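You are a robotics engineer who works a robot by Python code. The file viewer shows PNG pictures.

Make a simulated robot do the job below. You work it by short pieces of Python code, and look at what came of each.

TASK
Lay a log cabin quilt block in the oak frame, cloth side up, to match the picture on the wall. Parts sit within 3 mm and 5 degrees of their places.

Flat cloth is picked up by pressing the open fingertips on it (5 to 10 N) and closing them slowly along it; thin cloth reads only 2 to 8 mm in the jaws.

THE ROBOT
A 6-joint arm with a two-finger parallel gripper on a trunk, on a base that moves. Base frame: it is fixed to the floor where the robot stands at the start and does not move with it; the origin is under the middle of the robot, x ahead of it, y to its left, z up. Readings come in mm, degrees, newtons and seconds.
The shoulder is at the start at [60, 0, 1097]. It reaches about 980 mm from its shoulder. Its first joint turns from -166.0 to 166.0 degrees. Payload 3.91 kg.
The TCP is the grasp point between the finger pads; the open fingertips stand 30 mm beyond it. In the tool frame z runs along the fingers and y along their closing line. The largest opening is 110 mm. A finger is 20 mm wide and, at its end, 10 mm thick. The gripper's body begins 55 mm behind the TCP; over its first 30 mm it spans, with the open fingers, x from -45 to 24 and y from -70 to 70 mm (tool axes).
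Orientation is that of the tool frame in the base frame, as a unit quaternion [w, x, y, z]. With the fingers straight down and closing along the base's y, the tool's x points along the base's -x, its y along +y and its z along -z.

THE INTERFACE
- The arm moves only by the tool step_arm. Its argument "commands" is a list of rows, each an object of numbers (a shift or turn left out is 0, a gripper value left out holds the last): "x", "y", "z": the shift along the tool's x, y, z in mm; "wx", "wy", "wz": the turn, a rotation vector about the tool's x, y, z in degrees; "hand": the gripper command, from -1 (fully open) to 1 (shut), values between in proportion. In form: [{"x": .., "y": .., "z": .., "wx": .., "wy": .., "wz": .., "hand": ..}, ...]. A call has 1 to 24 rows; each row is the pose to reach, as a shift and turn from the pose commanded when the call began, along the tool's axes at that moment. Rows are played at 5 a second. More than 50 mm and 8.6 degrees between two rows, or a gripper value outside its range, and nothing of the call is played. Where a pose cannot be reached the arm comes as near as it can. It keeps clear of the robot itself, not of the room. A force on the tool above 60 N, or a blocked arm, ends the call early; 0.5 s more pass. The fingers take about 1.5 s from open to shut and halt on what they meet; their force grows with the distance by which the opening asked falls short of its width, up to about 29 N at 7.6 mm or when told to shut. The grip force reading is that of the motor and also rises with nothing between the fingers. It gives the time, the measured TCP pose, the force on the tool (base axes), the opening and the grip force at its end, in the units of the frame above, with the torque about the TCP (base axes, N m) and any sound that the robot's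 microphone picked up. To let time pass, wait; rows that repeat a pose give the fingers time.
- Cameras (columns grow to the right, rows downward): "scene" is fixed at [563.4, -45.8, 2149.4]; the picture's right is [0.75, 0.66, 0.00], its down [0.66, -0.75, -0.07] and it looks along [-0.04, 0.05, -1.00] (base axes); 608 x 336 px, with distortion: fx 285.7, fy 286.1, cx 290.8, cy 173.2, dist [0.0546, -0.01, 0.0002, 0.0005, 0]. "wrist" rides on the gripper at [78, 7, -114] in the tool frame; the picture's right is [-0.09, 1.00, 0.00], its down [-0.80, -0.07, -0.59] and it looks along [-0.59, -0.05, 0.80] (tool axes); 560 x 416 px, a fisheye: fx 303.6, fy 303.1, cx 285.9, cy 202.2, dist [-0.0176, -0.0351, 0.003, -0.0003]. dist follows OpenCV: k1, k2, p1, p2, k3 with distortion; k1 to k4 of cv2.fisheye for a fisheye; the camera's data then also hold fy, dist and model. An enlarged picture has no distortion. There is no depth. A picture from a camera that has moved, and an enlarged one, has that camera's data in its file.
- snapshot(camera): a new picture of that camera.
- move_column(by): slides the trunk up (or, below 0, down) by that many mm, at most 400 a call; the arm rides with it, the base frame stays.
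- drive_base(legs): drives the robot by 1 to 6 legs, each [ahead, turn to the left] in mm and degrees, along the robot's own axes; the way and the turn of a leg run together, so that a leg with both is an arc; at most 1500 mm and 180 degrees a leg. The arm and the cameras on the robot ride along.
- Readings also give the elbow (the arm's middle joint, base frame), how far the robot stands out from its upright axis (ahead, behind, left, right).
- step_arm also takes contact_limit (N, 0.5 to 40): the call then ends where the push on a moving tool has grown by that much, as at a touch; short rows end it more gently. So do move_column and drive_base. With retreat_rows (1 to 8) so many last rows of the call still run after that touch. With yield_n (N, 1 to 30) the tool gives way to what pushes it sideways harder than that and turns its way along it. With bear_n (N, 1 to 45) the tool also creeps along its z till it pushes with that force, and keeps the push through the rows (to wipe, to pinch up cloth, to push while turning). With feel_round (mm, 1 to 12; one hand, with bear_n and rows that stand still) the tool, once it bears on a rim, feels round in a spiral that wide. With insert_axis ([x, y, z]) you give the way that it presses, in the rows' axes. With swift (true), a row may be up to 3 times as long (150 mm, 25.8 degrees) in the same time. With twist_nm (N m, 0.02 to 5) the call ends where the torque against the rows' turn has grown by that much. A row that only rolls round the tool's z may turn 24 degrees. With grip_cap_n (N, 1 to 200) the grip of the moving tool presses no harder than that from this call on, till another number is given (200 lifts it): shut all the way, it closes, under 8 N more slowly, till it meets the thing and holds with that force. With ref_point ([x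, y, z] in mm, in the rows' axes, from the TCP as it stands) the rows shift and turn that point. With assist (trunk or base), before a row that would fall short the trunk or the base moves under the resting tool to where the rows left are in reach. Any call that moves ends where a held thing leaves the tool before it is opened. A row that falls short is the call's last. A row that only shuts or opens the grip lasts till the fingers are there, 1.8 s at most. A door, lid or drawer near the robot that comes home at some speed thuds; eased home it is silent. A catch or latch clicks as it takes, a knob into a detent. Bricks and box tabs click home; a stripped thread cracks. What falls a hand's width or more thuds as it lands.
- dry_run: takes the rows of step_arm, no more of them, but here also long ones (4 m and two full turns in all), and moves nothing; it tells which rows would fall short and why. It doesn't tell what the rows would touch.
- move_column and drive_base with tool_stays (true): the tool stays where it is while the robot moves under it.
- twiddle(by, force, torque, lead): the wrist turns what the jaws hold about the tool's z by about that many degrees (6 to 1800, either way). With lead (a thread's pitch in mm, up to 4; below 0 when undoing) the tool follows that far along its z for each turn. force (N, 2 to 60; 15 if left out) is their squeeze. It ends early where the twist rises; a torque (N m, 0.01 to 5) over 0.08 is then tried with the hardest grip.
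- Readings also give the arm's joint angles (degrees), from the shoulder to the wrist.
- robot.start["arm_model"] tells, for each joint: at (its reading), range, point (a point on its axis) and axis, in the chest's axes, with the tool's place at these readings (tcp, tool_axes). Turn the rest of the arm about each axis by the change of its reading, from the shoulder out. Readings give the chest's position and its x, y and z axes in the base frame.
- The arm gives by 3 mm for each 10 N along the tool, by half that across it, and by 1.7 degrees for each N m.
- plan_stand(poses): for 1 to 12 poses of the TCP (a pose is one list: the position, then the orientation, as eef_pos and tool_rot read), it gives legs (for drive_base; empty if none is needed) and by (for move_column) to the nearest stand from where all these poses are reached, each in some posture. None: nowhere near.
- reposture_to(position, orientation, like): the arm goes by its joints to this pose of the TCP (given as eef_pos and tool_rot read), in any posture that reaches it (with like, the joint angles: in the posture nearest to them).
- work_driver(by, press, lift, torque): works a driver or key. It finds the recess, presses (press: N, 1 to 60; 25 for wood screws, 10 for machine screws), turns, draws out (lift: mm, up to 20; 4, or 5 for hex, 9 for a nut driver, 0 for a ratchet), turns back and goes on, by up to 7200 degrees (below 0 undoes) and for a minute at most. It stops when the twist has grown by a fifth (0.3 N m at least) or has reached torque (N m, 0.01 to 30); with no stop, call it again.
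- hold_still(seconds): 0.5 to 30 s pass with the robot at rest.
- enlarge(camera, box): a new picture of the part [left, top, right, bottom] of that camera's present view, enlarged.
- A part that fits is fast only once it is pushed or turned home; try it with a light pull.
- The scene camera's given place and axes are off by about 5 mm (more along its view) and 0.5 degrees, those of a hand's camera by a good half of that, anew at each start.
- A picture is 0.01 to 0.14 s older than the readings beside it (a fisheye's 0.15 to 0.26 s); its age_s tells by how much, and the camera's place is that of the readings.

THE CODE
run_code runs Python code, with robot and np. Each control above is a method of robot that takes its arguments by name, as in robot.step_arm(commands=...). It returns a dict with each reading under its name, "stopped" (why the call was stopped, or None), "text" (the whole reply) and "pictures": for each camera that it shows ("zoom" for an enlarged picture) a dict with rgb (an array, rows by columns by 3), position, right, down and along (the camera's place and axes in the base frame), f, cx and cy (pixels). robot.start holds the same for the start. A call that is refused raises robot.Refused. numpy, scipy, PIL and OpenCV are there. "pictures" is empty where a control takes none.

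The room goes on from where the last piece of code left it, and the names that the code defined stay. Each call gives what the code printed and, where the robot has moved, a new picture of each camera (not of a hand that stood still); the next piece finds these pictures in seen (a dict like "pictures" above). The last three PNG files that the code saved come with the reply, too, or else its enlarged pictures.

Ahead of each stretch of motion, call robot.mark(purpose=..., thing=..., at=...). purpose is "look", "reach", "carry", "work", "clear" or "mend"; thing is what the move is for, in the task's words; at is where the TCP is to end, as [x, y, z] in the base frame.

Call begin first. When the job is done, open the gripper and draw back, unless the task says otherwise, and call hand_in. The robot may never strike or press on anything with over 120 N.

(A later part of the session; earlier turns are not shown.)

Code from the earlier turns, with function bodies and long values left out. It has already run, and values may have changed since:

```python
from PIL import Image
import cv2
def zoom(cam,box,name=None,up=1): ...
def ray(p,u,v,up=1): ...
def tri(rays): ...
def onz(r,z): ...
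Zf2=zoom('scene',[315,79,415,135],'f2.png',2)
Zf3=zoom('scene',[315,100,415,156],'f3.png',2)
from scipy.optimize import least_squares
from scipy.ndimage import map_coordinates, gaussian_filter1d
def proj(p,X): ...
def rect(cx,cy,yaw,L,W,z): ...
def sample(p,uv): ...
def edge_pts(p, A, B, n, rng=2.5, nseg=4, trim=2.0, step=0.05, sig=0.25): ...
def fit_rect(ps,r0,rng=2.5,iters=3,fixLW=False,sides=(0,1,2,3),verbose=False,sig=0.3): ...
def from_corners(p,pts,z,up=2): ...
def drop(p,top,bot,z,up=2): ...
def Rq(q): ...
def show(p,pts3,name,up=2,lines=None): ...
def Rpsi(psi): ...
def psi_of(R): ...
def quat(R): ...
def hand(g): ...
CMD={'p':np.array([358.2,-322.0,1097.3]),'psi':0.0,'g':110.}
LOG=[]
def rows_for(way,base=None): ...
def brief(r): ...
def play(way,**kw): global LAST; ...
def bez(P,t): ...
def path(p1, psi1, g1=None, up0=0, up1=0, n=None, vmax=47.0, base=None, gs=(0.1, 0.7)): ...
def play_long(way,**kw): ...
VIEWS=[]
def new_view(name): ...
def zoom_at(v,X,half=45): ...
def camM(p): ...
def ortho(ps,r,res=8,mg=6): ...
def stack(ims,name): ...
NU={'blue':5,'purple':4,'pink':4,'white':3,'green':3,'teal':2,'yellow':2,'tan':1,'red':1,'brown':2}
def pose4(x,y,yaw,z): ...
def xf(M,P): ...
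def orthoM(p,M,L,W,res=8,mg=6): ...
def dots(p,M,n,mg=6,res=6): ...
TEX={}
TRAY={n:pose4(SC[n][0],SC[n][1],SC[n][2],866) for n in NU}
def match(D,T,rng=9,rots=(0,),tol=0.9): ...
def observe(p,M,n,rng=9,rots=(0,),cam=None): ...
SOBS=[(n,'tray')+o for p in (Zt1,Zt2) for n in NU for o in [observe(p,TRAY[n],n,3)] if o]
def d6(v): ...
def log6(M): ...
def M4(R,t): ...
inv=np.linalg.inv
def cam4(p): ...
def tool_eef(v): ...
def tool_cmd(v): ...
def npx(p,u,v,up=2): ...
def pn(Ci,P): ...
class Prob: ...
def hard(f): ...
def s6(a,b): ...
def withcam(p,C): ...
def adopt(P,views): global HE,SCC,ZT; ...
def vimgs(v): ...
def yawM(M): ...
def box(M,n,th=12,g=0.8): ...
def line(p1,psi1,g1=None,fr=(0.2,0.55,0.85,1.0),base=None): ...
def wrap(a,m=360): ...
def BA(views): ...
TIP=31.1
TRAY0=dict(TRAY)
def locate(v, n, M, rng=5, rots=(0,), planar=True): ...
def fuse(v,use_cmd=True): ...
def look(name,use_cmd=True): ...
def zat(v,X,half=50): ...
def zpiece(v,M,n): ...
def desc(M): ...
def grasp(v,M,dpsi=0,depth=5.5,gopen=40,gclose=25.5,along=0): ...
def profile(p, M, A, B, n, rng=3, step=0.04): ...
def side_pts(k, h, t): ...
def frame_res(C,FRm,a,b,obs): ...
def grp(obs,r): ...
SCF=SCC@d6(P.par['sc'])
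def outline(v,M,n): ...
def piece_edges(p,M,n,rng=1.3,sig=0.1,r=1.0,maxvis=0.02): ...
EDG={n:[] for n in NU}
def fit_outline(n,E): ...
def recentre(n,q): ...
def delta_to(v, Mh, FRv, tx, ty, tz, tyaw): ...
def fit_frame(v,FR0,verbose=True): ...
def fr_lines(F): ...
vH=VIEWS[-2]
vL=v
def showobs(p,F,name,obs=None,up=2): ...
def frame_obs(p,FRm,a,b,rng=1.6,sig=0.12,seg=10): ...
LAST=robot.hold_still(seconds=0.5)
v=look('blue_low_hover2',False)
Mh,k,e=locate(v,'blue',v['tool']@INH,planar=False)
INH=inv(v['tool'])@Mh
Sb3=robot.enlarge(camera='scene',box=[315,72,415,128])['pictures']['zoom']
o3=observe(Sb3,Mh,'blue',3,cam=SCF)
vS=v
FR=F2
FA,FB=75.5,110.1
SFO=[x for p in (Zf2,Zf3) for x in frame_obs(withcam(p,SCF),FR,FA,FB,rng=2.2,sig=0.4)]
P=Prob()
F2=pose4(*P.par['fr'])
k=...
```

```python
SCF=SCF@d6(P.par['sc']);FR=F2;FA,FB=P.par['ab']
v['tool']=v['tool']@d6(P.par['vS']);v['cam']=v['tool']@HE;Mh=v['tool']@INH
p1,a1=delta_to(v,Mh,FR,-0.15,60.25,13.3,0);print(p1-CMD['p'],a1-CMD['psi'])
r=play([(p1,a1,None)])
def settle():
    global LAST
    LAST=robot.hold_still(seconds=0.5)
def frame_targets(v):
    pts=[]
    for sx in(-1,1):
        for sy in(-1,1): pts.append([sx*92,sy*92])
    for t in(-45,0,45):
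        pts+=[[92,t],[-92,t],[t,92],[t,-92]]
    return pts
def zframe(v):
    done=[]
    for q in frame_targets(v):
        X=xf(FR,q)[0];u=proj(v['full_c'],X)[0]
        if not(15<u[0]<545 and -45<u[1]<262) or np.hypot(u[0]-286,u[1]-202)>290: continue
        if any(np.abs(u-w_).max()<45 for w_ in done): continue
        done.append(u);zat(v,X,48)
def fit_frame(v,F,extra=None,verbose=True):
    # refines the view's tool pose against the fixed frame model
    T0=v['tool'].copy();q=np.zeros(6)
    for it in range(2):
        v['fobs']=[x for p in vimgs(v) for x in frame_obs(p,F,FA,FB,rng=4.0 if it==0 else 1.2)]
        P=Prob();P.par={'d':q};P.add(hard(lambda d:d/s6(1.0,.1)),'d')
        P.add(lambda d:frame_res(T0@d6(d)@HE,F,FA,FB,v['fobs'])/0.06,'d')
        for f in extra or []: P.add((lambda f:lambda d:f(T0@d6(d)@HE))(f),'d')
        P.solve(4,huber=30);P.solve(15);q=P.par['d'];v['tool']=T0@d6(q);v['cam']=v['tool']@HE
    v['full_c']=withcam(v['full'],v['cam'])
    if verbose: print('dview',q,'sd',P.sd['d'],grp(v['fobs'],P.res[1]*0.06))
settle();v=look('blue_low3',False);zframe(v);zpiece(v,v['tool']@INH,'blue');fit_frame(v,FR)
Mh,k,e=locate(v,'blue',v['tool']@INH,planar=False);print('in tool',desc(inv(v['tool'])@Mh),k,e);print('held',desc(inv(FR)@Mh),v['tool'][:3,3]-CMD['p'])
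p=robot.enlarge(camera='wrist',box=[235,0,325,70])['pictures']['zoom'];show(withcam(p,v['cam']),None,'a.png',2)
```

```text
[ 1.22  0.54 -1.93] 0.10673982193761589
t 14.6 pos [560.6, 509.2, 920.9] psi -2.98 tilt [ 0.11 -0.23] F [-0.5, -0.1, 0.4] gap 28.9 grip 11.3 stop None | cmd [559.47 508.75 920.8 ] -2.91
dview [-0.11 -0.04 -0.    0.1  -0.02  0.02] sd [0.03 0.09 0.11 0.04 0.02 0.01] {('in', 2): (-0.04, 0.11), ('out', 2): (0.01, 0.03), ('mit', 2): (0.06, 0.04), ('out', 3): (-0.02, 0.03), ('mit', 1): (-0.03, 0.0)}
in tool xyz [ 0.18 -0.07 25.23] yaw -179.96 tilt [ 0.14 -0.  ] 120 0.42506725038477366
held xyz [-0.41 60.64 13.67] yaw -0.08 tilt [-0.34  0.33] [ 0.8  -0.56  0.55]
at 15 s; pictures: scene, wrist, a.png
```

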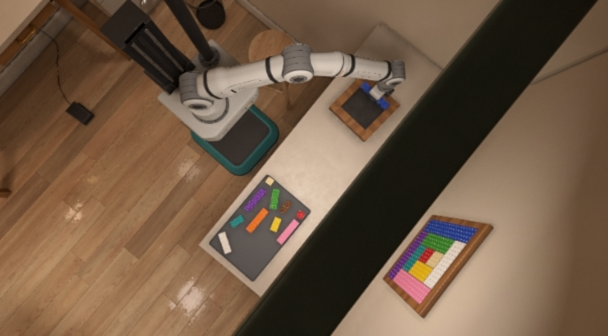

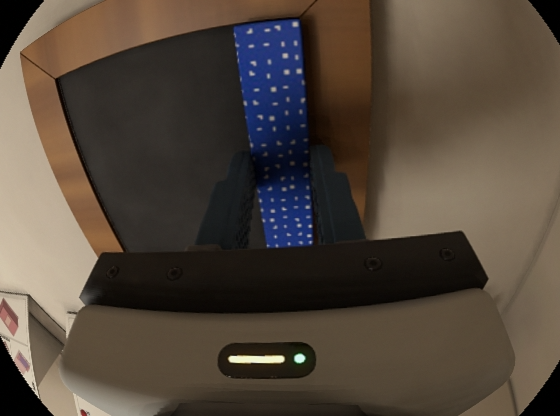

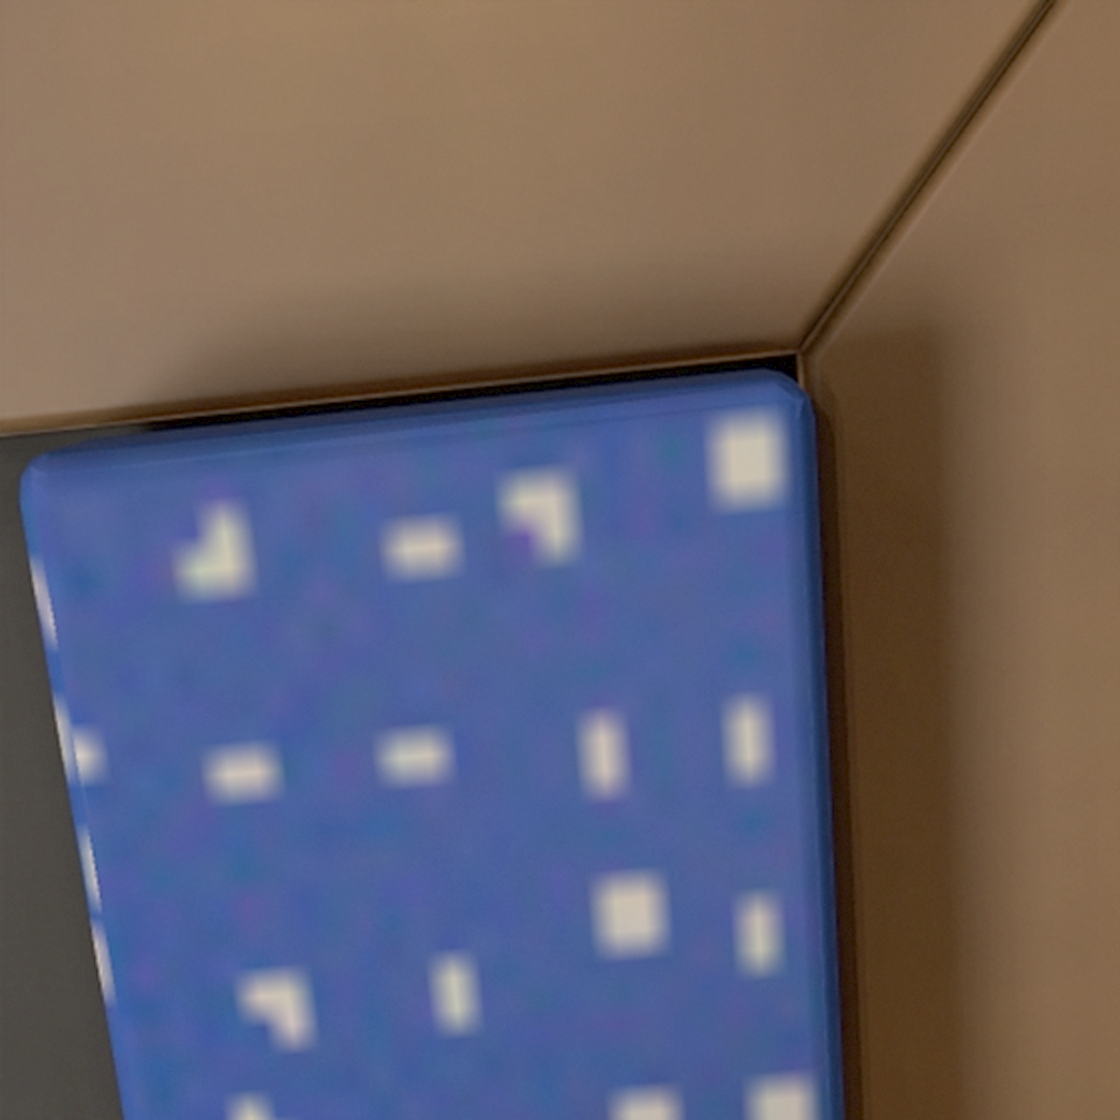

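```python
p1,a1=delta_to(v,Mh,FR,-0.1,60.3,7.3,0);print(p1-CMD['p'],a1-CMD['psi'])
p0=CMD['p'].copy()
way=[(np.r_[p1[:2],p0[2]-1.2],a1,None),(np.r_[p1[:2],p0[2]-3.2],a1,None),(np.r_[p1[:2],p0[2]-5],a1,None),(p1,a1,None)]
r=play(way,contact_limit=3)
settle();brief(LAST);v=look('blue_in',False);zframe(v);zpiece(v,v['tool']@INH,'blue');fit_frame(v,FR)
Mh,k,e=locate(v,'blue',v['tool']@INH,planar=False);print('in tool',desc(inv(v['tool'])@Mh),k,e);print('held',desc(inv(FR)@Mh),v['tool'][:3,3]-CMD['p'])
p=robot.enlarge(camera='wrist',box=[235,0,325,70])['pictures']['zoom'];show(withcam(p,v['cam']),None,'a.png',2)
```

```text
[ 0.29 -0.35 -6.37] 0.0781334911011271
time_s: 16.5
eef_pos: [561.8, 509.2, 918.2]
tool_rot: [0.0, 0.026, 1.0, -0.001]
contact_force: [0.3, 0.5, 1.3]
torque: [0.03, 0.06, 0.0]
finger_gap: 28.9
grip_force: 11.0
joint angles: [-45.5, 60.8, 0.0, 56.5, -0.1, 62.7, 48.5]
elbow: [319.7, 261.9, 1257.4]
joints allow a turn about the tool's z of: [120.0, -220.0]
trunk travel left (down, up): [-522.0, 88.0]
robot x, y, heading: [0.2, 2.0, -0.0]
stands out: [617.0, 260.0, 566.0, 263.0]
chest position: [0.3, -0.5, 1097.6]
chest axes: [[1.0, 0.0, -0.0001], [0.0, 1.0, 0.0], [0.0001, 0.0, 1.0]]
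stopped in row 4: the force on the tool changed by as much as was asked; the commanded pose now lies on the row's line, as far along as the tool got
t 16.5 pos [561.8, 509.2, 918.2] psi -2.98 tilt [-0.   -0.11] F [0.3, 0.5, 1.3] gap 28.9 grip 11.0 stop stopped in row 4: the force on the tool changed by as much as was asked; the commanded pose now lies on the row's line, as far along as the tool got | cmd [561.8 509.2 918.2] -2.98
t 17.0 pos [561.8, 509.2, 918.2] psi -2.98 tilt [-0.   -0.11] F [-0.5, -0.1, 1.3] gap 28.9 grip 11.1 stop None | cmd [561.8 509.2 918.2] -2.98
dview [ 0.78 -0.54  1.26  0.16 -0.06 -0.  ] sd [0.03 0.09 0.1  0.04 0.02 0.01] {('in', 2): (-0.04, 0.12), ('out', 2): (0.02, 0.03), ('mit', 2): (0.05, 0.03), ('out', 3): (-0.02, 0.03), ('mit', 1): (-0.03, 0.02)}
in tool xyz [ 0.16 -0.07 25.23] yaw -179.99 tilt [-0.05 -0.03] 121 0.43346842173312927
held xyz [-0.11 60.76  9.84] yaw -0.06 tilt [-0.04  0.23] [-1.18 -0.92 -0.68]
at 17 s; pictures: scene, wrist, a.png
```

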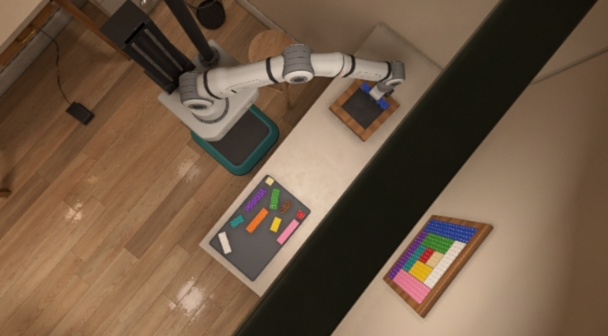

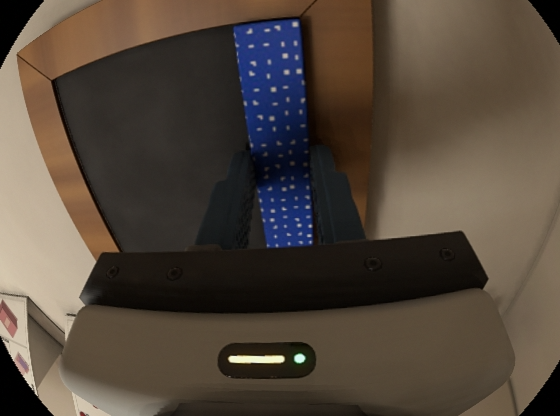

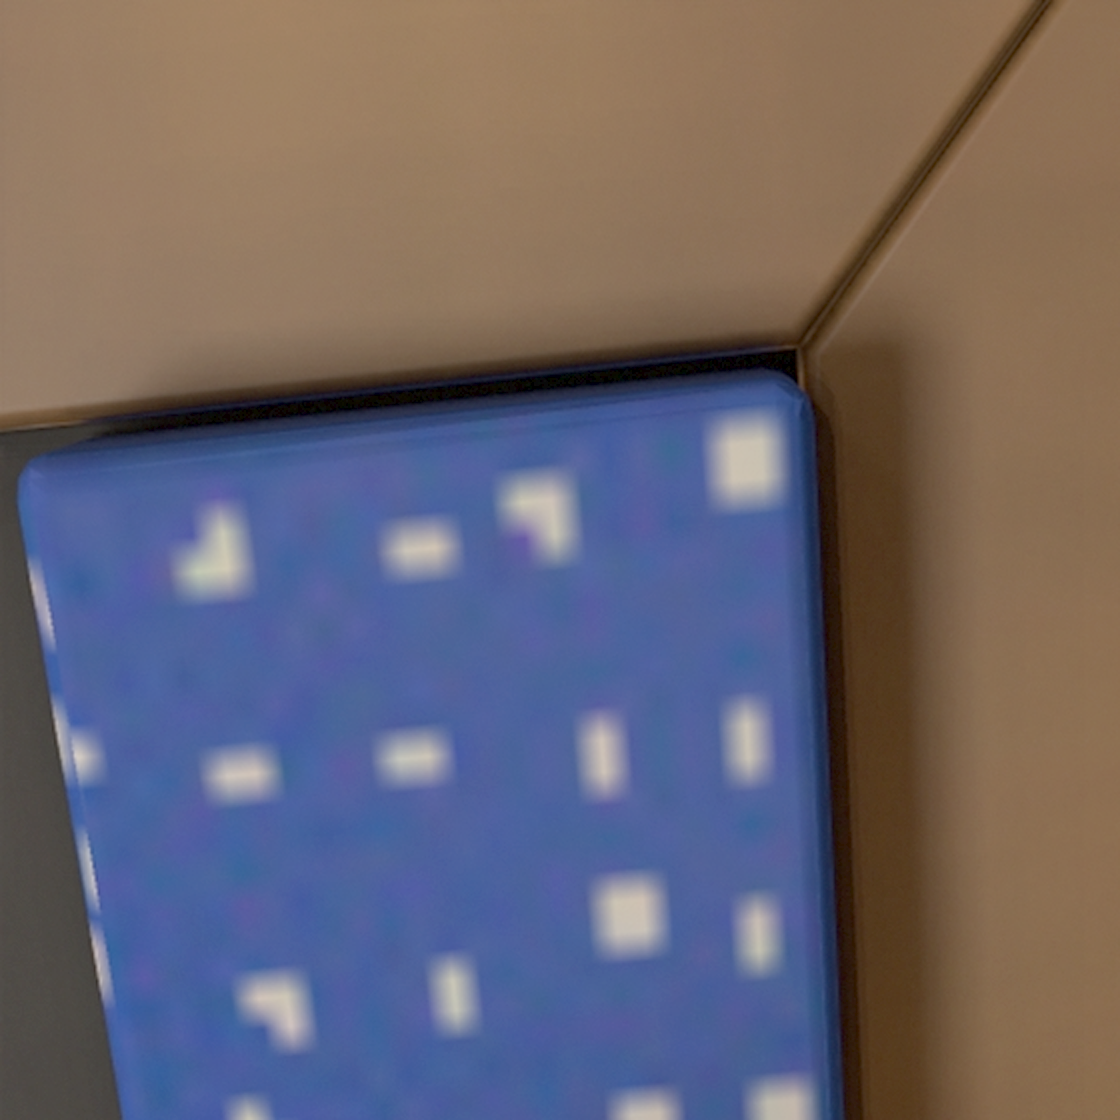

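```python
def wallmap(ps,M,A,d,ln,z0,z1,res=25):
    t=np.arange(0,ln,1/res);z=np.arange(z0,z1,-1/res);T,Z=np.meshgrid(t,z)
    Pp=np.stack([A[0]+d[0]*T,A[1]+d[1]*T,Z],-1);out=np.zeros(T.shape+(3,));best=0*T
    for p in ps:
        im=sample(p,proj(p,xf(M,Pp.reshape(-1,3))).reshape(T.shape+(2,)));ok=~np.isnan(im[...,0])&(p['f']>best);out[ok]=im[ok];best[ok]=p['f']
    out=(255*(out/255)**0.6).astype(np.uint8)
    for zz in range(int(z0),int(z1),-1):
        y=int((z0-zz)*res);out[y,:20 if zz%2 else 45]=(255,0,0)
        if zz%2==0: cv2.putText(out,str(zz),(48,y+4),0,0.45,(0,255,255),1)
    return out
w1=wallmap(vimgs(v),FR,(0,-FA),(1,0),40,2,-7)
Mw,_,_=locate(VIEWS[2],'white',TRAY0['white'])
w2=wallmap(vimgs(VIEWS[2]),Mw,(-20,14.7),(1,0),40,2,-16)
stack([w1,w2],'a.png')
Sb4=zoom('scene',[335,78,400,115],'b.png',2)
p=withcam(Sb4,SCF);show(p,None,'c.png',2,box(Mh,'blue',12,0.6))
```

```text
9.03 times; it has an f, cx and cy of its own (333, 608, 3) 2580.1 -382.3 852.2
at 17 s; pictures: a.png, b.png, c.png
```

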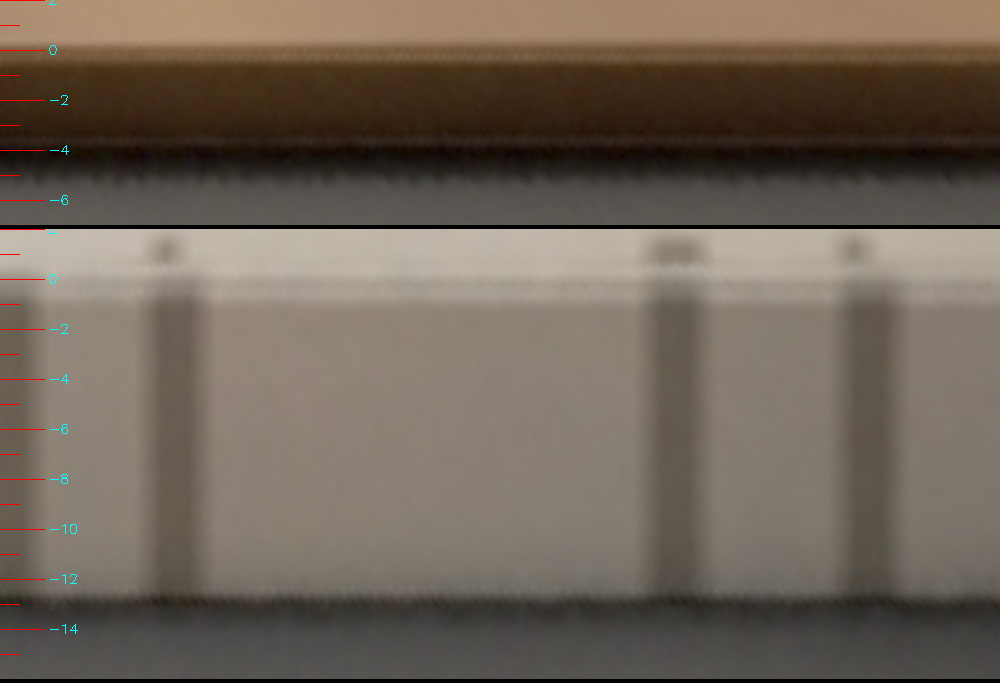

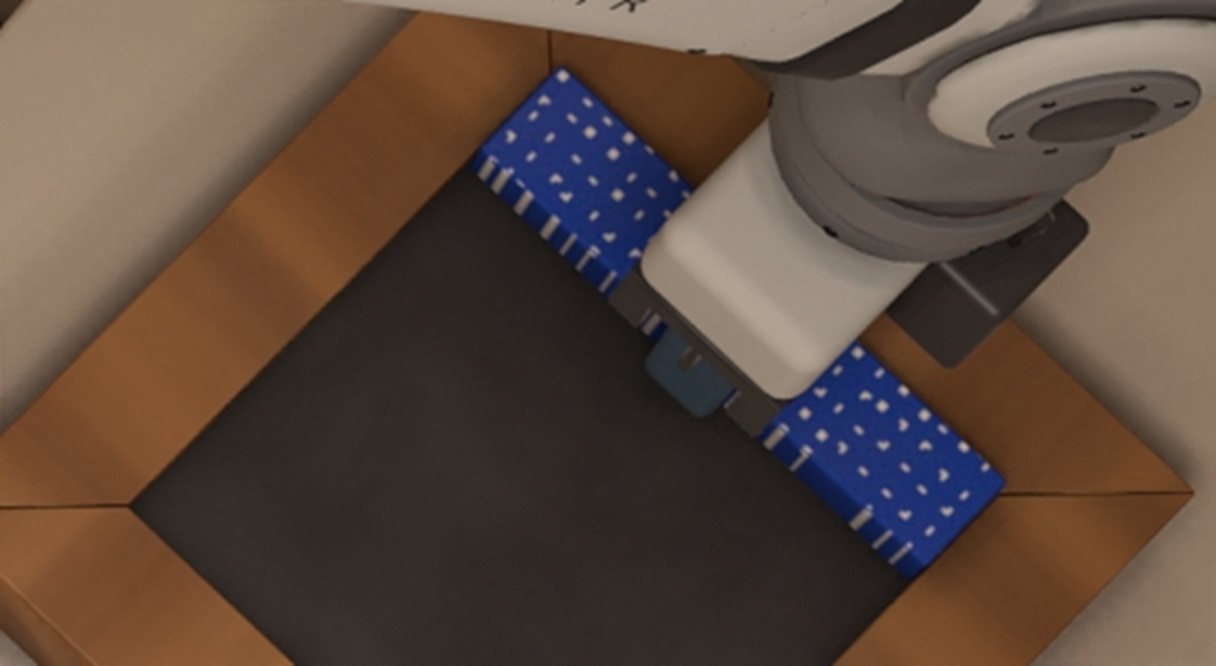

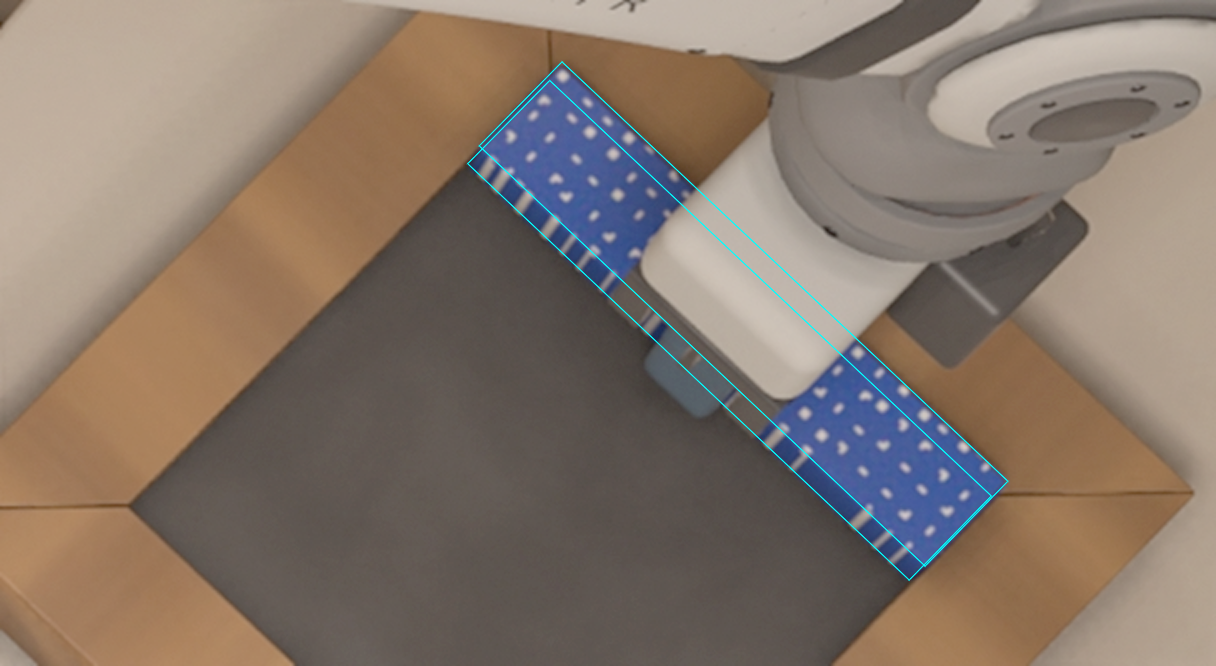

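```python
TH=13.4;TOPZ=9.8
CMD['p']=np.array([559.76,508.4,917.3]);CMD['psi']=-2.83
PLACED={'blue':inv(FR)@Mh}
def play(way,**kw):
    global LAST
    p0=CMD['p'].copy()
    r=robot.step_arm(commands=rows_for(way),**kw);LAST=r
    CMD['p']=np.array(way[-1][0],float);CMD['psi']=way[-1][1]
    for w_ in way:
        if w_[2] is not None: CMD['g']=w_[2]
    if r['stopped']:
        import re
        m=re.search(r'row (\d+)',r['stopped']);i=int(m.group(1))-1 if m else len(way)-1
        a=np.array(way[i-1][0]) if i>0 else p0;b=np.array(way[i][0]);d=b-a
        e=np.array(r['eef_pos'])
        CMD['p']=a+d*((e-a)@d)/(d@d) if d@d>1e-6 else b;CMD['psi']=way[i][1]
    LOG.append((dict(CMD),{k:v for k,v in r.items() if k!='pictures'}))
    brief(r)
    if 'sound' in r['text'] or 'heard' in r['text']: print(r['text'])
    return r
def release(n,g=37):
    robot.mark(purpose='clear',thing=NAME[n],at=[float(x) for x in CMD['p']])
    return play([(CMD['p'],CMD['psi'],g)])
NAME={'blue':'blue strip','purple':'purple strip','pink':'pink strip','white':'white strip','green':'green strip','teal':'teal strip','yellow':'yellow strip','tan':'cream square','red':'red centre square'}
def to_pick(n,psi,g=48,hz=912):
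    M=TRAY[n];tg=np.array([M[0,3],M[1,3],hz])
    wy=path(tg,psi,g,up0=48,up1=45,vmax=49,gs=(0.15,0.7));print('rows',len(wy))
    robot.mark(purpose='reach',thing=NAME[n],at=[float(tg[0]),float(tg[1]),892.5])
    r=play_long(wy)
    settle();v=look(n+'_hover',False);zpiece(v,M,n)
    Mx,k,e=locate(v,n,M,rng=6,rots=(0,-2,2))
    if Mx is None: print('NOT FOUND');return v,None
    print('piece',desc(Mx),k,round(e,2),'moved',Mx[:3,3]-M[:3,3],'tool-cmd',v['tool'][:3,3]-CMD['p'],round(psi_of(v['tool'][:3,:3])-CMD['psi'],2))
    E=[x for p in vimgs(v) for x in piece_edges(p,Mx,n)];EDG[n]+=E
    return v,Mx
def scene_placed(names,box=(322,78,408,138)):
    ps=[robot.enlarge(camera='scene',box=b_)['pictures']['zoom'] for b_ in ([315,74,415,130],[315,88,415,144])]
    out={}
    for n in names:
        vv={'cam':SCF,'imgs':ps};M0=FR@PLACED[n];obs=[o for p in ps for o in [observe(p,M0,n,3,cam=SCF)] if o]
        if not obs: print(n,'not seen');continue
        ids=np.concatenate([o[0] for o in obs]);uv=np.vstack([o[1] for o in obs]);H=PLACED[n]
        s=least_squares(lambda q:((pn(inv(SCF),xf(FR@pose4(*q,TOPZ),TEX[n][ids]))-uv)/1e-4).ravel(),[H[0,3],H[1,3],yawM(H)],loss='soft_l1')
        out[n]=s.x;print('scene',n,s.x,len(ids),round(float(np.sqrt(np.mean(s.fun**2))),2))
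    return out,ps
release('blue')
v,M=to_pick('purple',90.3,46)
sp,ps=scene_placed(['blue'])
Image.fromarray(ps[0]['rgb']).resize((1216,666),Image.LANCZOS).save('a.png')
```

```text
t 17.8 pos [562.0, 509.3, 917.7] psi -2.98 tilt [-0.   -0.11] F [0.1, -0.1, 0.0] gap 37.1 grip 0.1 stop None | cmd [559.76 508.4  917.3 ] -2.83
rows 18
t 21.9 pos [466.6, -180.0, 914.1] psi 90.65 tilt [0.16 0.  ] F [0.5, -0.2, -0.7] gap 45.1 grip 0.1 stop None | cmd [ 466.81 -180.75  912.  ] 90.3
piece xyz [ 466.8  -179.59  867.41] yaw 90.37 tilt [0. 0.] 68 0.44 moved [-0.01  1.16  0.79] tool-cmd [0.35 0.17 1.32] 0.19
scene blue [-0.14 60.65 -0.05] 132 0.46
at 22 s; pictures: scene, wrist, a.png
```

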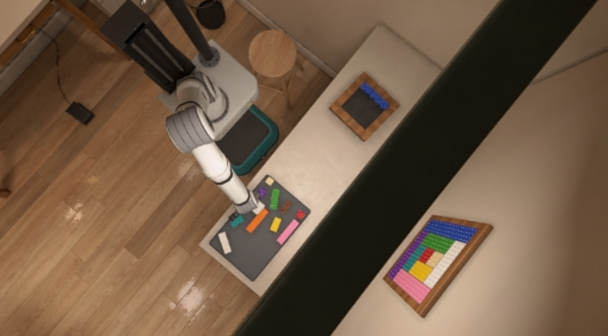

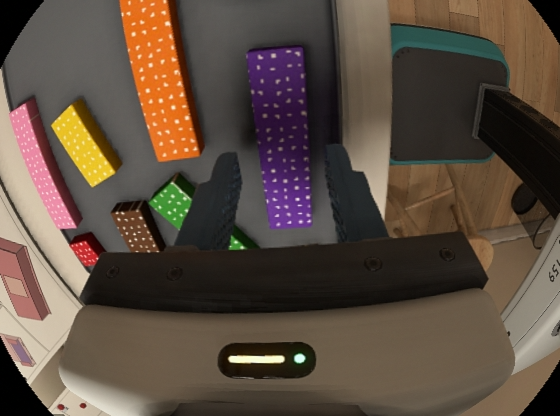

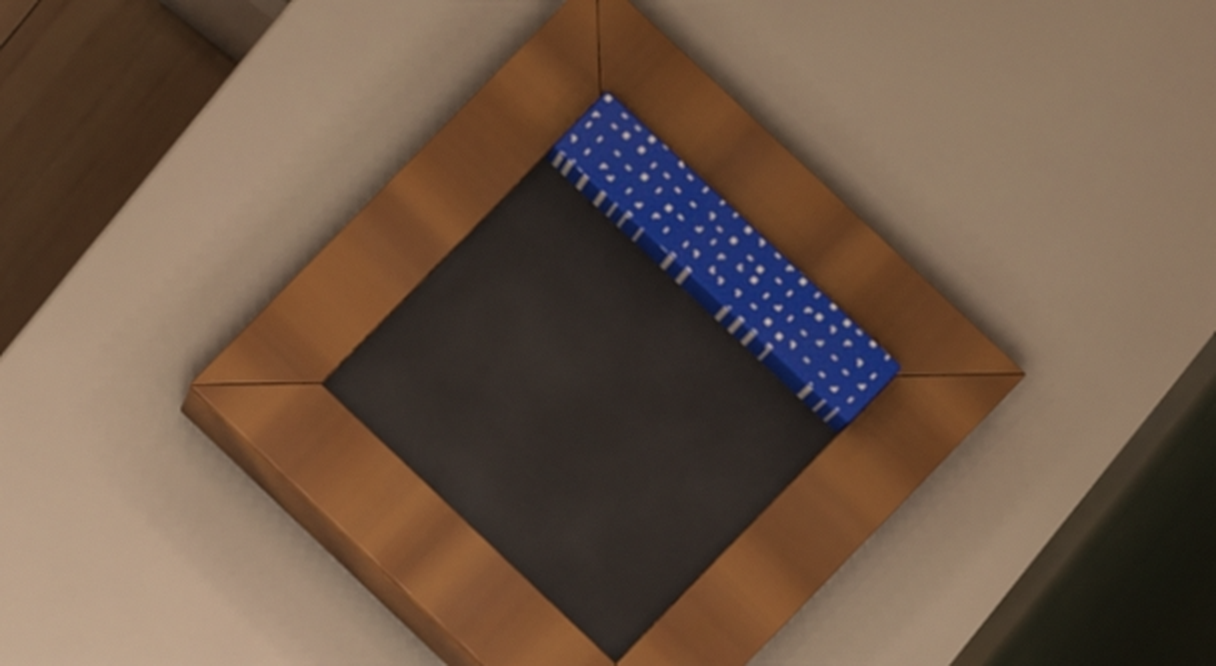

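```python
PLACED['blue']=pose4(*sp['blue'],TOPZ)
def refine_tex(n,v,M):
    # dot places from a close view, blended in
    S=np.zeros_like(TEX[n]);W=np.zeros(len(S))
    for p in v['imgs']:
        o=observe(p,M,n,1.5,cam=v['cam'])
        if not o: continue
        C=inv(M)@v['cam'];d=np.c_[o[1],np.ones(len(o[0]))]@C[:3,:3].T;X=C[:3,3]+d*(-C[2,3]/d[:,2:])
        np.add.at(S,o[0],X[:,:2]);np.add.at(W,o[0],1)
    ok=W>0;D=S[ok]/W[ok,None]-TEX[n][ok];TEX[n][ok]+=0.7*D;return np.abs(D).mean(),np.abs(D).max()
print(refine_tex('purple',v,M))
q,info=fit_outline('purple',EDG['purple']);print(q,info)
Q=recentre('purple',q);M=M@Q
p=robot.enlarge(camera='wrist',box=[215,25,335,145])['pictures']['zoom'];show(withcam(p,v['cam']),None,'a.png',2,box(M,'purple',TH,0.6))
p=robot.enlarge(camera='wrist',box=[235,150,335,250])['pictures']['zoom'];show(withcam(p,v['cam']),None,'b.png',2,box(M,'purple',TH,0.6))
pr=withcam(robot.enlarge(camera='wrist',box=[310,40,400,130])['pictures']['zoom'],v['cam'])
rows=[]
for z in (854,857,860):
    rows+=[ortho([x],[435,-215,0,40,6,z],20,0) for x in (pr,vimgs(VIEWS[0])[2])]
stack([(255*(i/255.)**0.6).astype(np.uint8) for i in rows],'c.png')
```

```text
(np.float64(0.017914865651516877), np.float64(0.07888272875166003))
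[-0.55  0.24 -0.24] {0: (-0.01, 3), 1: (0.02, 19), 3: (0.01, 23)}
at 22 s; pictures: a.png, b.png, c.png
```

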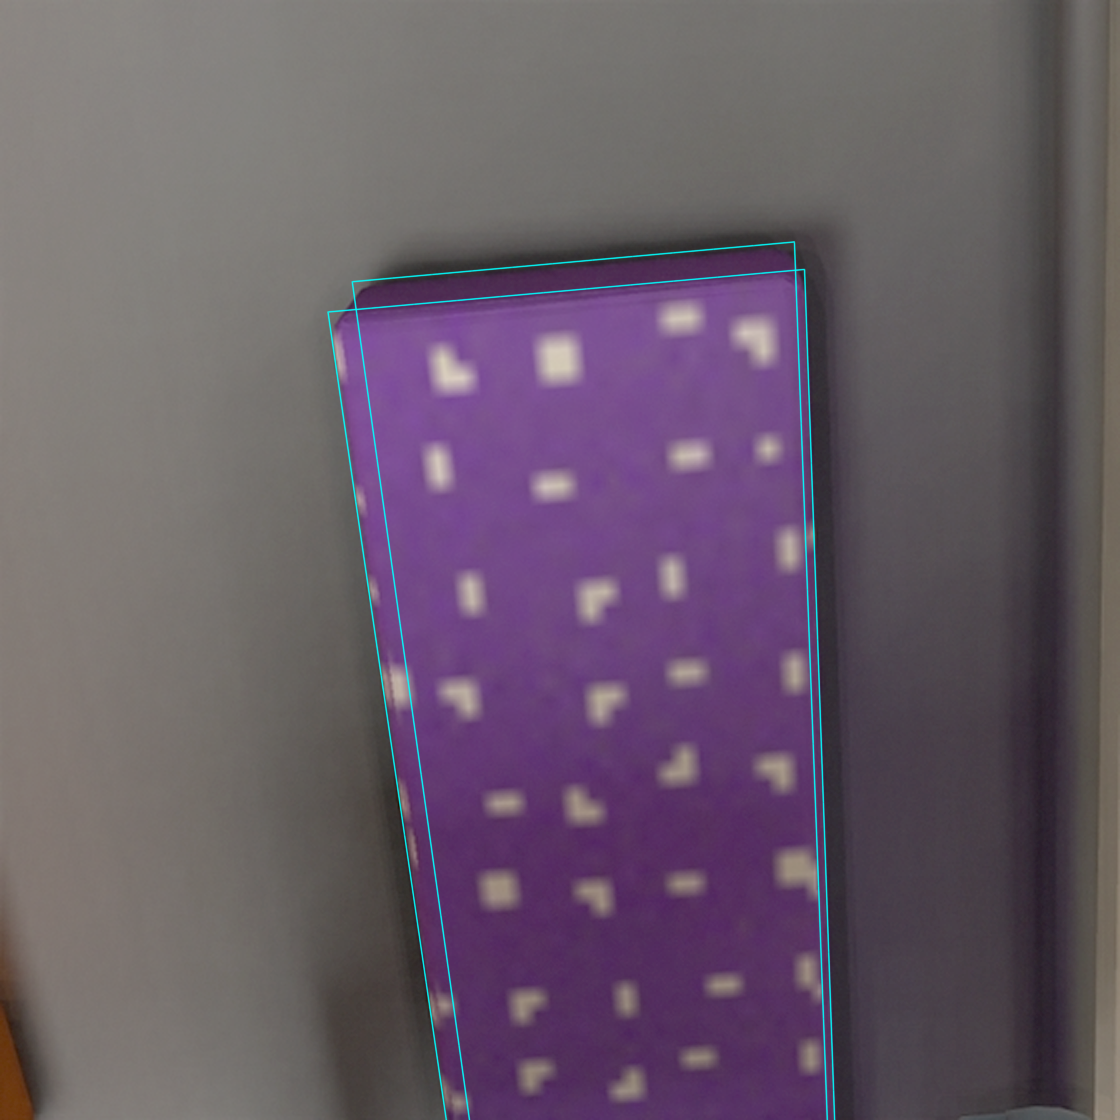

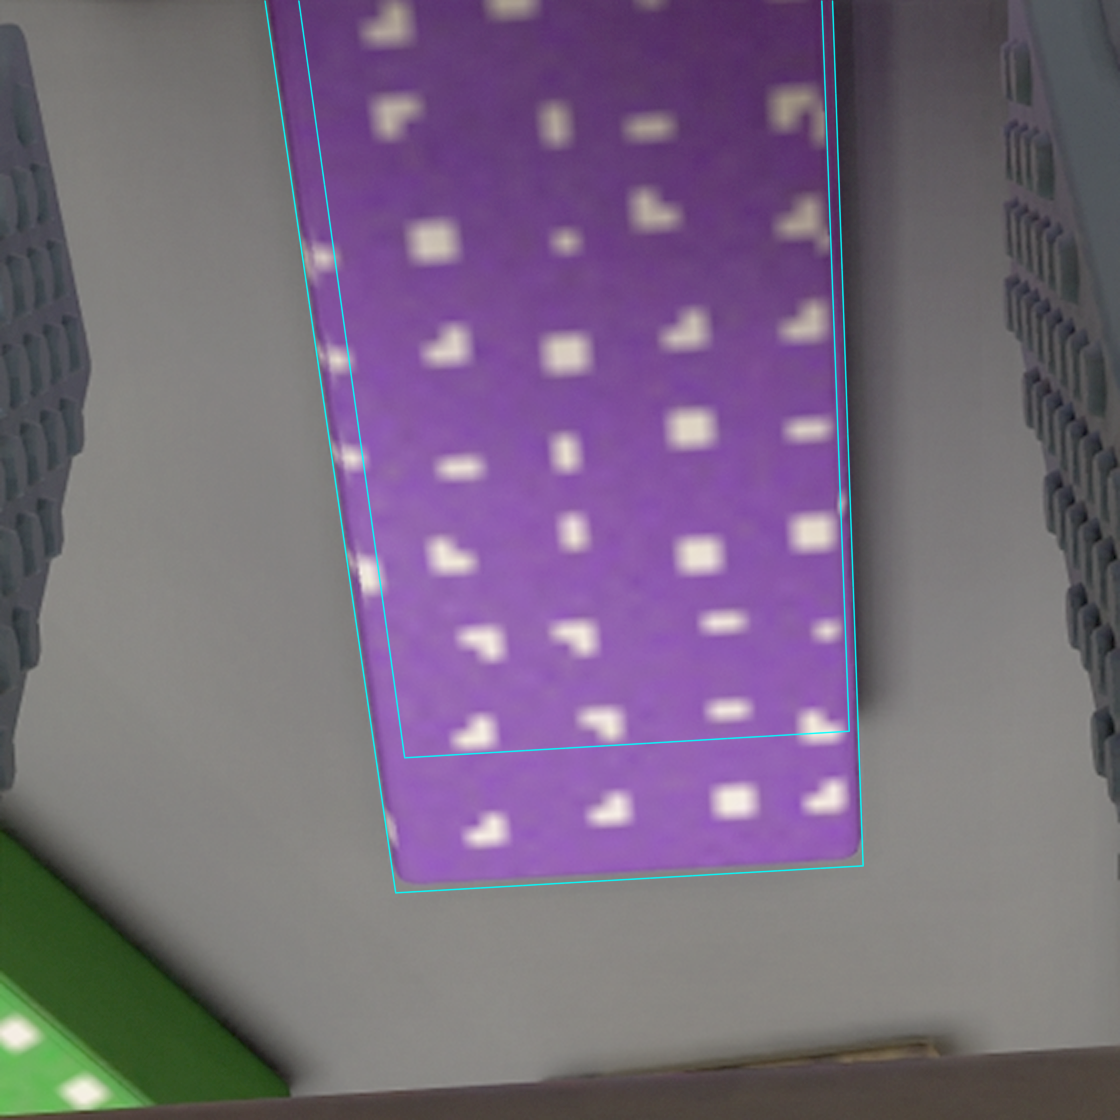

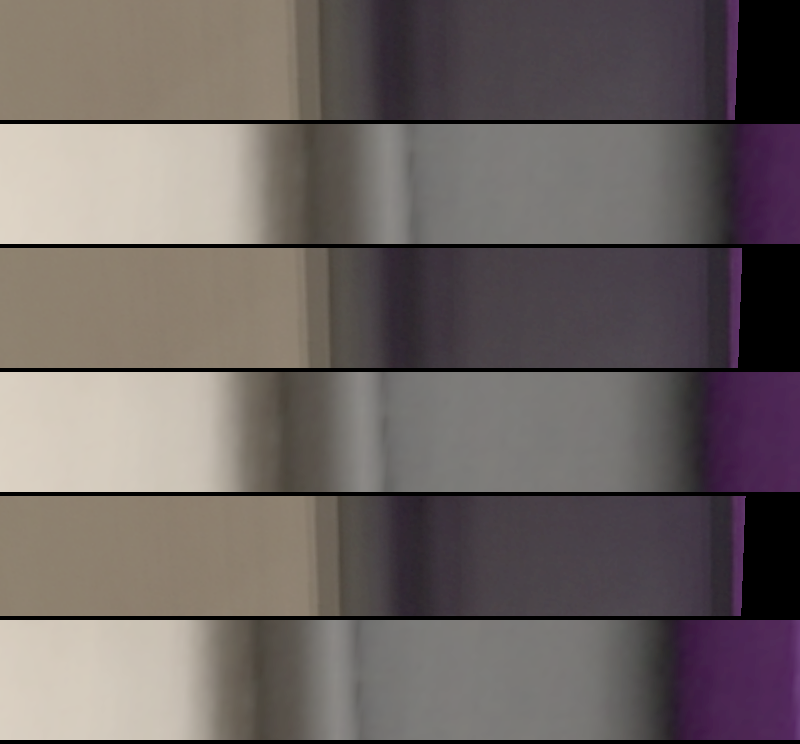

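```python
def pick(n,v,M,dpsi=0,depth=5.5,gopen=39,gclose=25.3):
    global INH
    Tt=v['tool'];cur=psi_of(Tt[:3,:3]);dp=wrap(yawM(M)+dpsi-cur,90)
    tg=M[:3,3]+[0,0,TIP-depth-0.3]
    r=play(line(CMD['p']+tg-Tt[:3,3],CMD['psi']+dp,gopen,fr=(0.35,0.75,1.0)),contact_limit=5)
    if r['stopped']: print('TOUCH');return None
    r=play([(CMD['p'],CMD['psi'],gclose)])
    vg=look(n+'_grip',False);zpiece(vg,M,n)
    M2,k,e=locate(vg,n,M,rng=4,rots=(0,-1.5,1.5),planar=False)
    if M2 is None: print('NOT SEEN');return None
    INH=inv(vg['tool'])@M2;print('in tool',desc(INH),k,round(e,2))
    return INH if r['grip_force']>6 else None
OFFP=np.array([0.8,-0.5,0.5])
def carry(n,tx,ty,tyaw,psi,hz=27.5):
    # tool yaw near psi such that the piece lies at tyaw of the frame
    Mh=M4(Rpsi(psi),[0,0,0])@INH;psi=psi+wrap(yawM(FR)+tyaw-yawM(Mh),90);Mh=M4(Rpsi(psi),[0,0,0])@INH
    tg=xf(FR,[tx,ty,hz])[0]-Mh[:3,3]-OFFP
    wy=path(tg,psi,None,up0=68,up1=26,vmax=49);print('rows',len(wy),tg,round(psi,2))
    robot.mark(purpose='carry',thing=NAME[n],at=[float(tg[0]),float(tg[1]),float(tg[2]-hz+TOPZ)])
    return play_long(wy)
def measure(n,tag='',pics=True):
    global INH
    settle();v=look(n+'_'+tag,False);zframe(v);zpiece(v,v['tool']@INH,n)
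    for m,H in PLACED.items():
        if m==n: continue
        L=NU[m]*30
        for t in ([0] if L<=30 else np.linspace(-L/2+18,L/2-18,max(2,int(L/45)))):
            X=xf(FR@H,[t,0])[0];u=proj(v['full_c'],X)[0]
            if 40<u[0]<520 and 0<u[1]<235: zat(v,X,48)
    fit_frame(v,FR)
    Mh,k,e=locate(v,n,v['tool']@INH,rng=3,planar=False);INH=inv(v['tool'])@Mh
    print('in tool',desc(INH),k,round(e,2));print('HELD',desc(inv(FR)@Mh),'tool-cmd',v['tool'][:3,3]-CMD['p'],round(psi_of(v['tool'][:3,:3])-CMD['psi'],2),'F',LAST['contact_force'])
    v['placed']={}
    for m,H in PLACED.items():
        if m==n: continue
        Mx,k,e=locate(v,m,FR@H,rng=2.5)
        if Mx is not None: v['placed'][m]=inv(FR)@Mx;print('   ',m,desc(inv(FR)@Mx),k,round(e,2))
    return v,Mh
ok=pick('purple',v,M)
if ok is not None:
    carry('purple',-59.6,-14.75,90,87)
    v,Mh=measure('purple','hover')
```

```text
t 23.9 pos [466.7, -181.3, 892.0] psi 90.00 tilt [ 0.08 -0.08] F [-0.6, 0.4, 0.7] gap 39.5 grip 0.1 stop None | cmd [ 466.22 -180.32  891.39] 89.95
t 24.7 pos [466.8, -181.3, 892.0] psi 90.00 tilt [ 0.08 -0.08] F [0.0, -0.6, 1.4] gap 29.0 grip 14.1 stop None | cmd [ 466.22 -180.32  891.39] 89.95
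in tool xyz [-0.47 -0.11 25.14] yaw 179.90 tilt [ 0.   -0.12] 66 0.32
rows 16 [496.28 435.75 934.6 ] 86.97
t 28.6 pos [496.1, 435.6, 936.2] psi 86.76 tilt [0. 0.] F [0.4, -0.5, -1.1] gap 29.0 grip 14.0 stop None | cmd [496.28 435.75 934.6 ] 86.97
dview [ 0.51  0.41 -0.12 -0.03  0.02  0.  ] sd [0.02 0.08 0.11 0.05 0.02 0.01] {('out', 2): (0.0, 0.03), ('mit', 2): (0.08, 0.02), ('out', 0): (0.01, 0.02), ('in', 3): (0.06, 0.16), ('out', 3): (-0.02, 0.05), ('mit', 3): (-0.03, 0.04)}
in tool xyz [-0.52 -0.1  25.22] yaw 179.87 tilt [ 0.06 -0.15] 78 0.44
HELD xyz [-60.18 -15.33  29.09] yaw 89.87 tilt [ 0.2 -0. ] tool-cmd [ 0.22 -1.07  2.16] -0.15 F [0.2, 0.4, 0.0]
at 29 s; pictures: scene, wrist, 195_zoom.png, 196_zoom.png, 197_zoom.png
```

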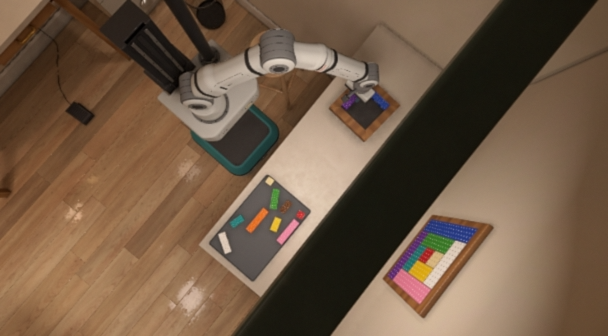

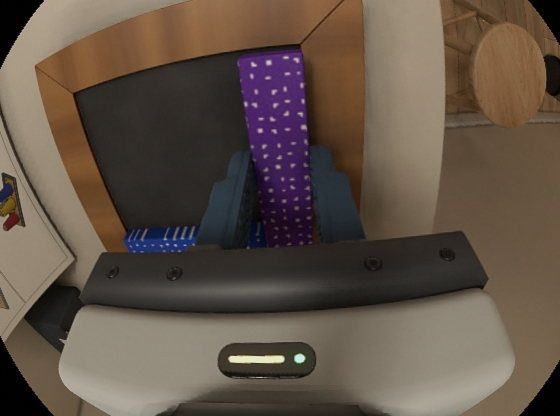

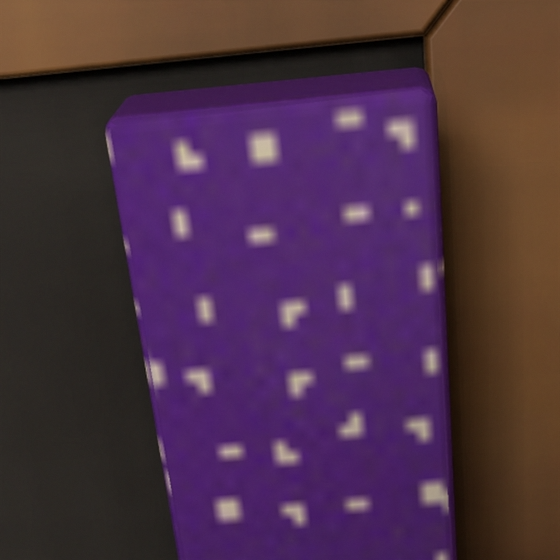

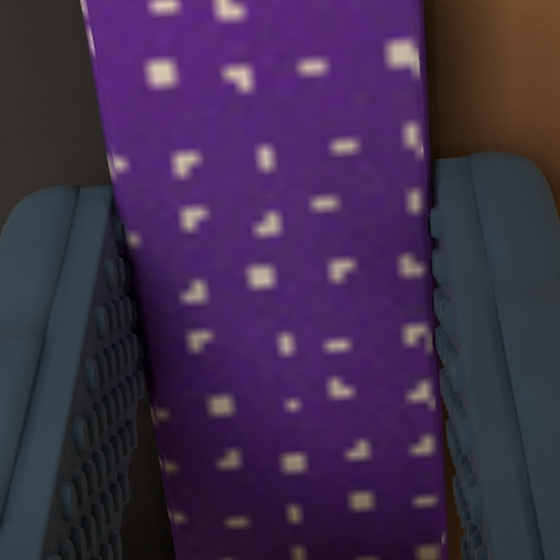

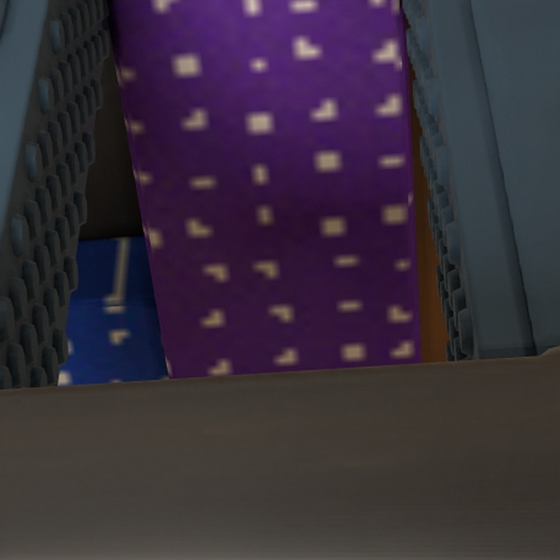

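```python
def lower(v,Mh,tx,ty,tz,tyaw,first=2.0,lim=3,step=6):
    p1,a1=delta_to(v,Mh,FR,tx,ty,tz,tyaw);p0=CMD['p'].copy();print('delta',p1-p0,round(a1-CMD['psi'],2))
    dz=p0[2]-p1[2];f=min(first,dz*0.4);k=max(1,int(np.ceil((dz-f)/step)))
    zs=[p0[2]-f]+list(p0[2]-f-(dz-f)*np.arange(1,k+1)/k)
    return play([(np.r_[p1[:2],z],a1,None) for z in zs],contact_limit=lim)
r=lower(v,Mh,-59.9,-14.75,14.3,90)
v,Mh=measure('purple','low')
p=robot.enlarge(camera='wrist',box=[225,20,325,120])['pictures']['zoom'];show(withcam(p,v['cam']),None,'a.png',2)
```

```text
delta [  0.31   0.56 -14.79] 0.13
t 30.3 pos [497.1, 435.6, 921.0] psi 86.76 tilt [0. 0.] F [-0.3, 0.8, -0.1] gap 29.0 grip 14.0 stop None | cmd [496.59 436.31 919.81] 87.11
dview [ 0.41 -0.1   0.68 -0.04  0.02 -0.  ] sd [0.02 0.07 0.1  0.04 0.02 0.01] {('out', 2): (0.02, 0.04), ('mit', 2): (0.04, 0.02), ('out', 0): (0.01, 0.02), ('in', 3): (0.07, 0.12), ('out', 3): (-0.02, 0.03), ('mit', 3): (-0.01, 0.03)}
in tool xyz [-0.51 -0.1  25.18] yaw 179.87 tilt [ 0.04 -0.2 ] 71 0.38
HELD xyz [-59.59 -15.08  13.16] yaw 89.85 tilt [0.3  0.03] tool-cmd [ 0.53 -1.39  0.99] -0.31 F [0.5, 0.3, -0.4]
at 31 s; pictures: scene, wrist, a.png
```

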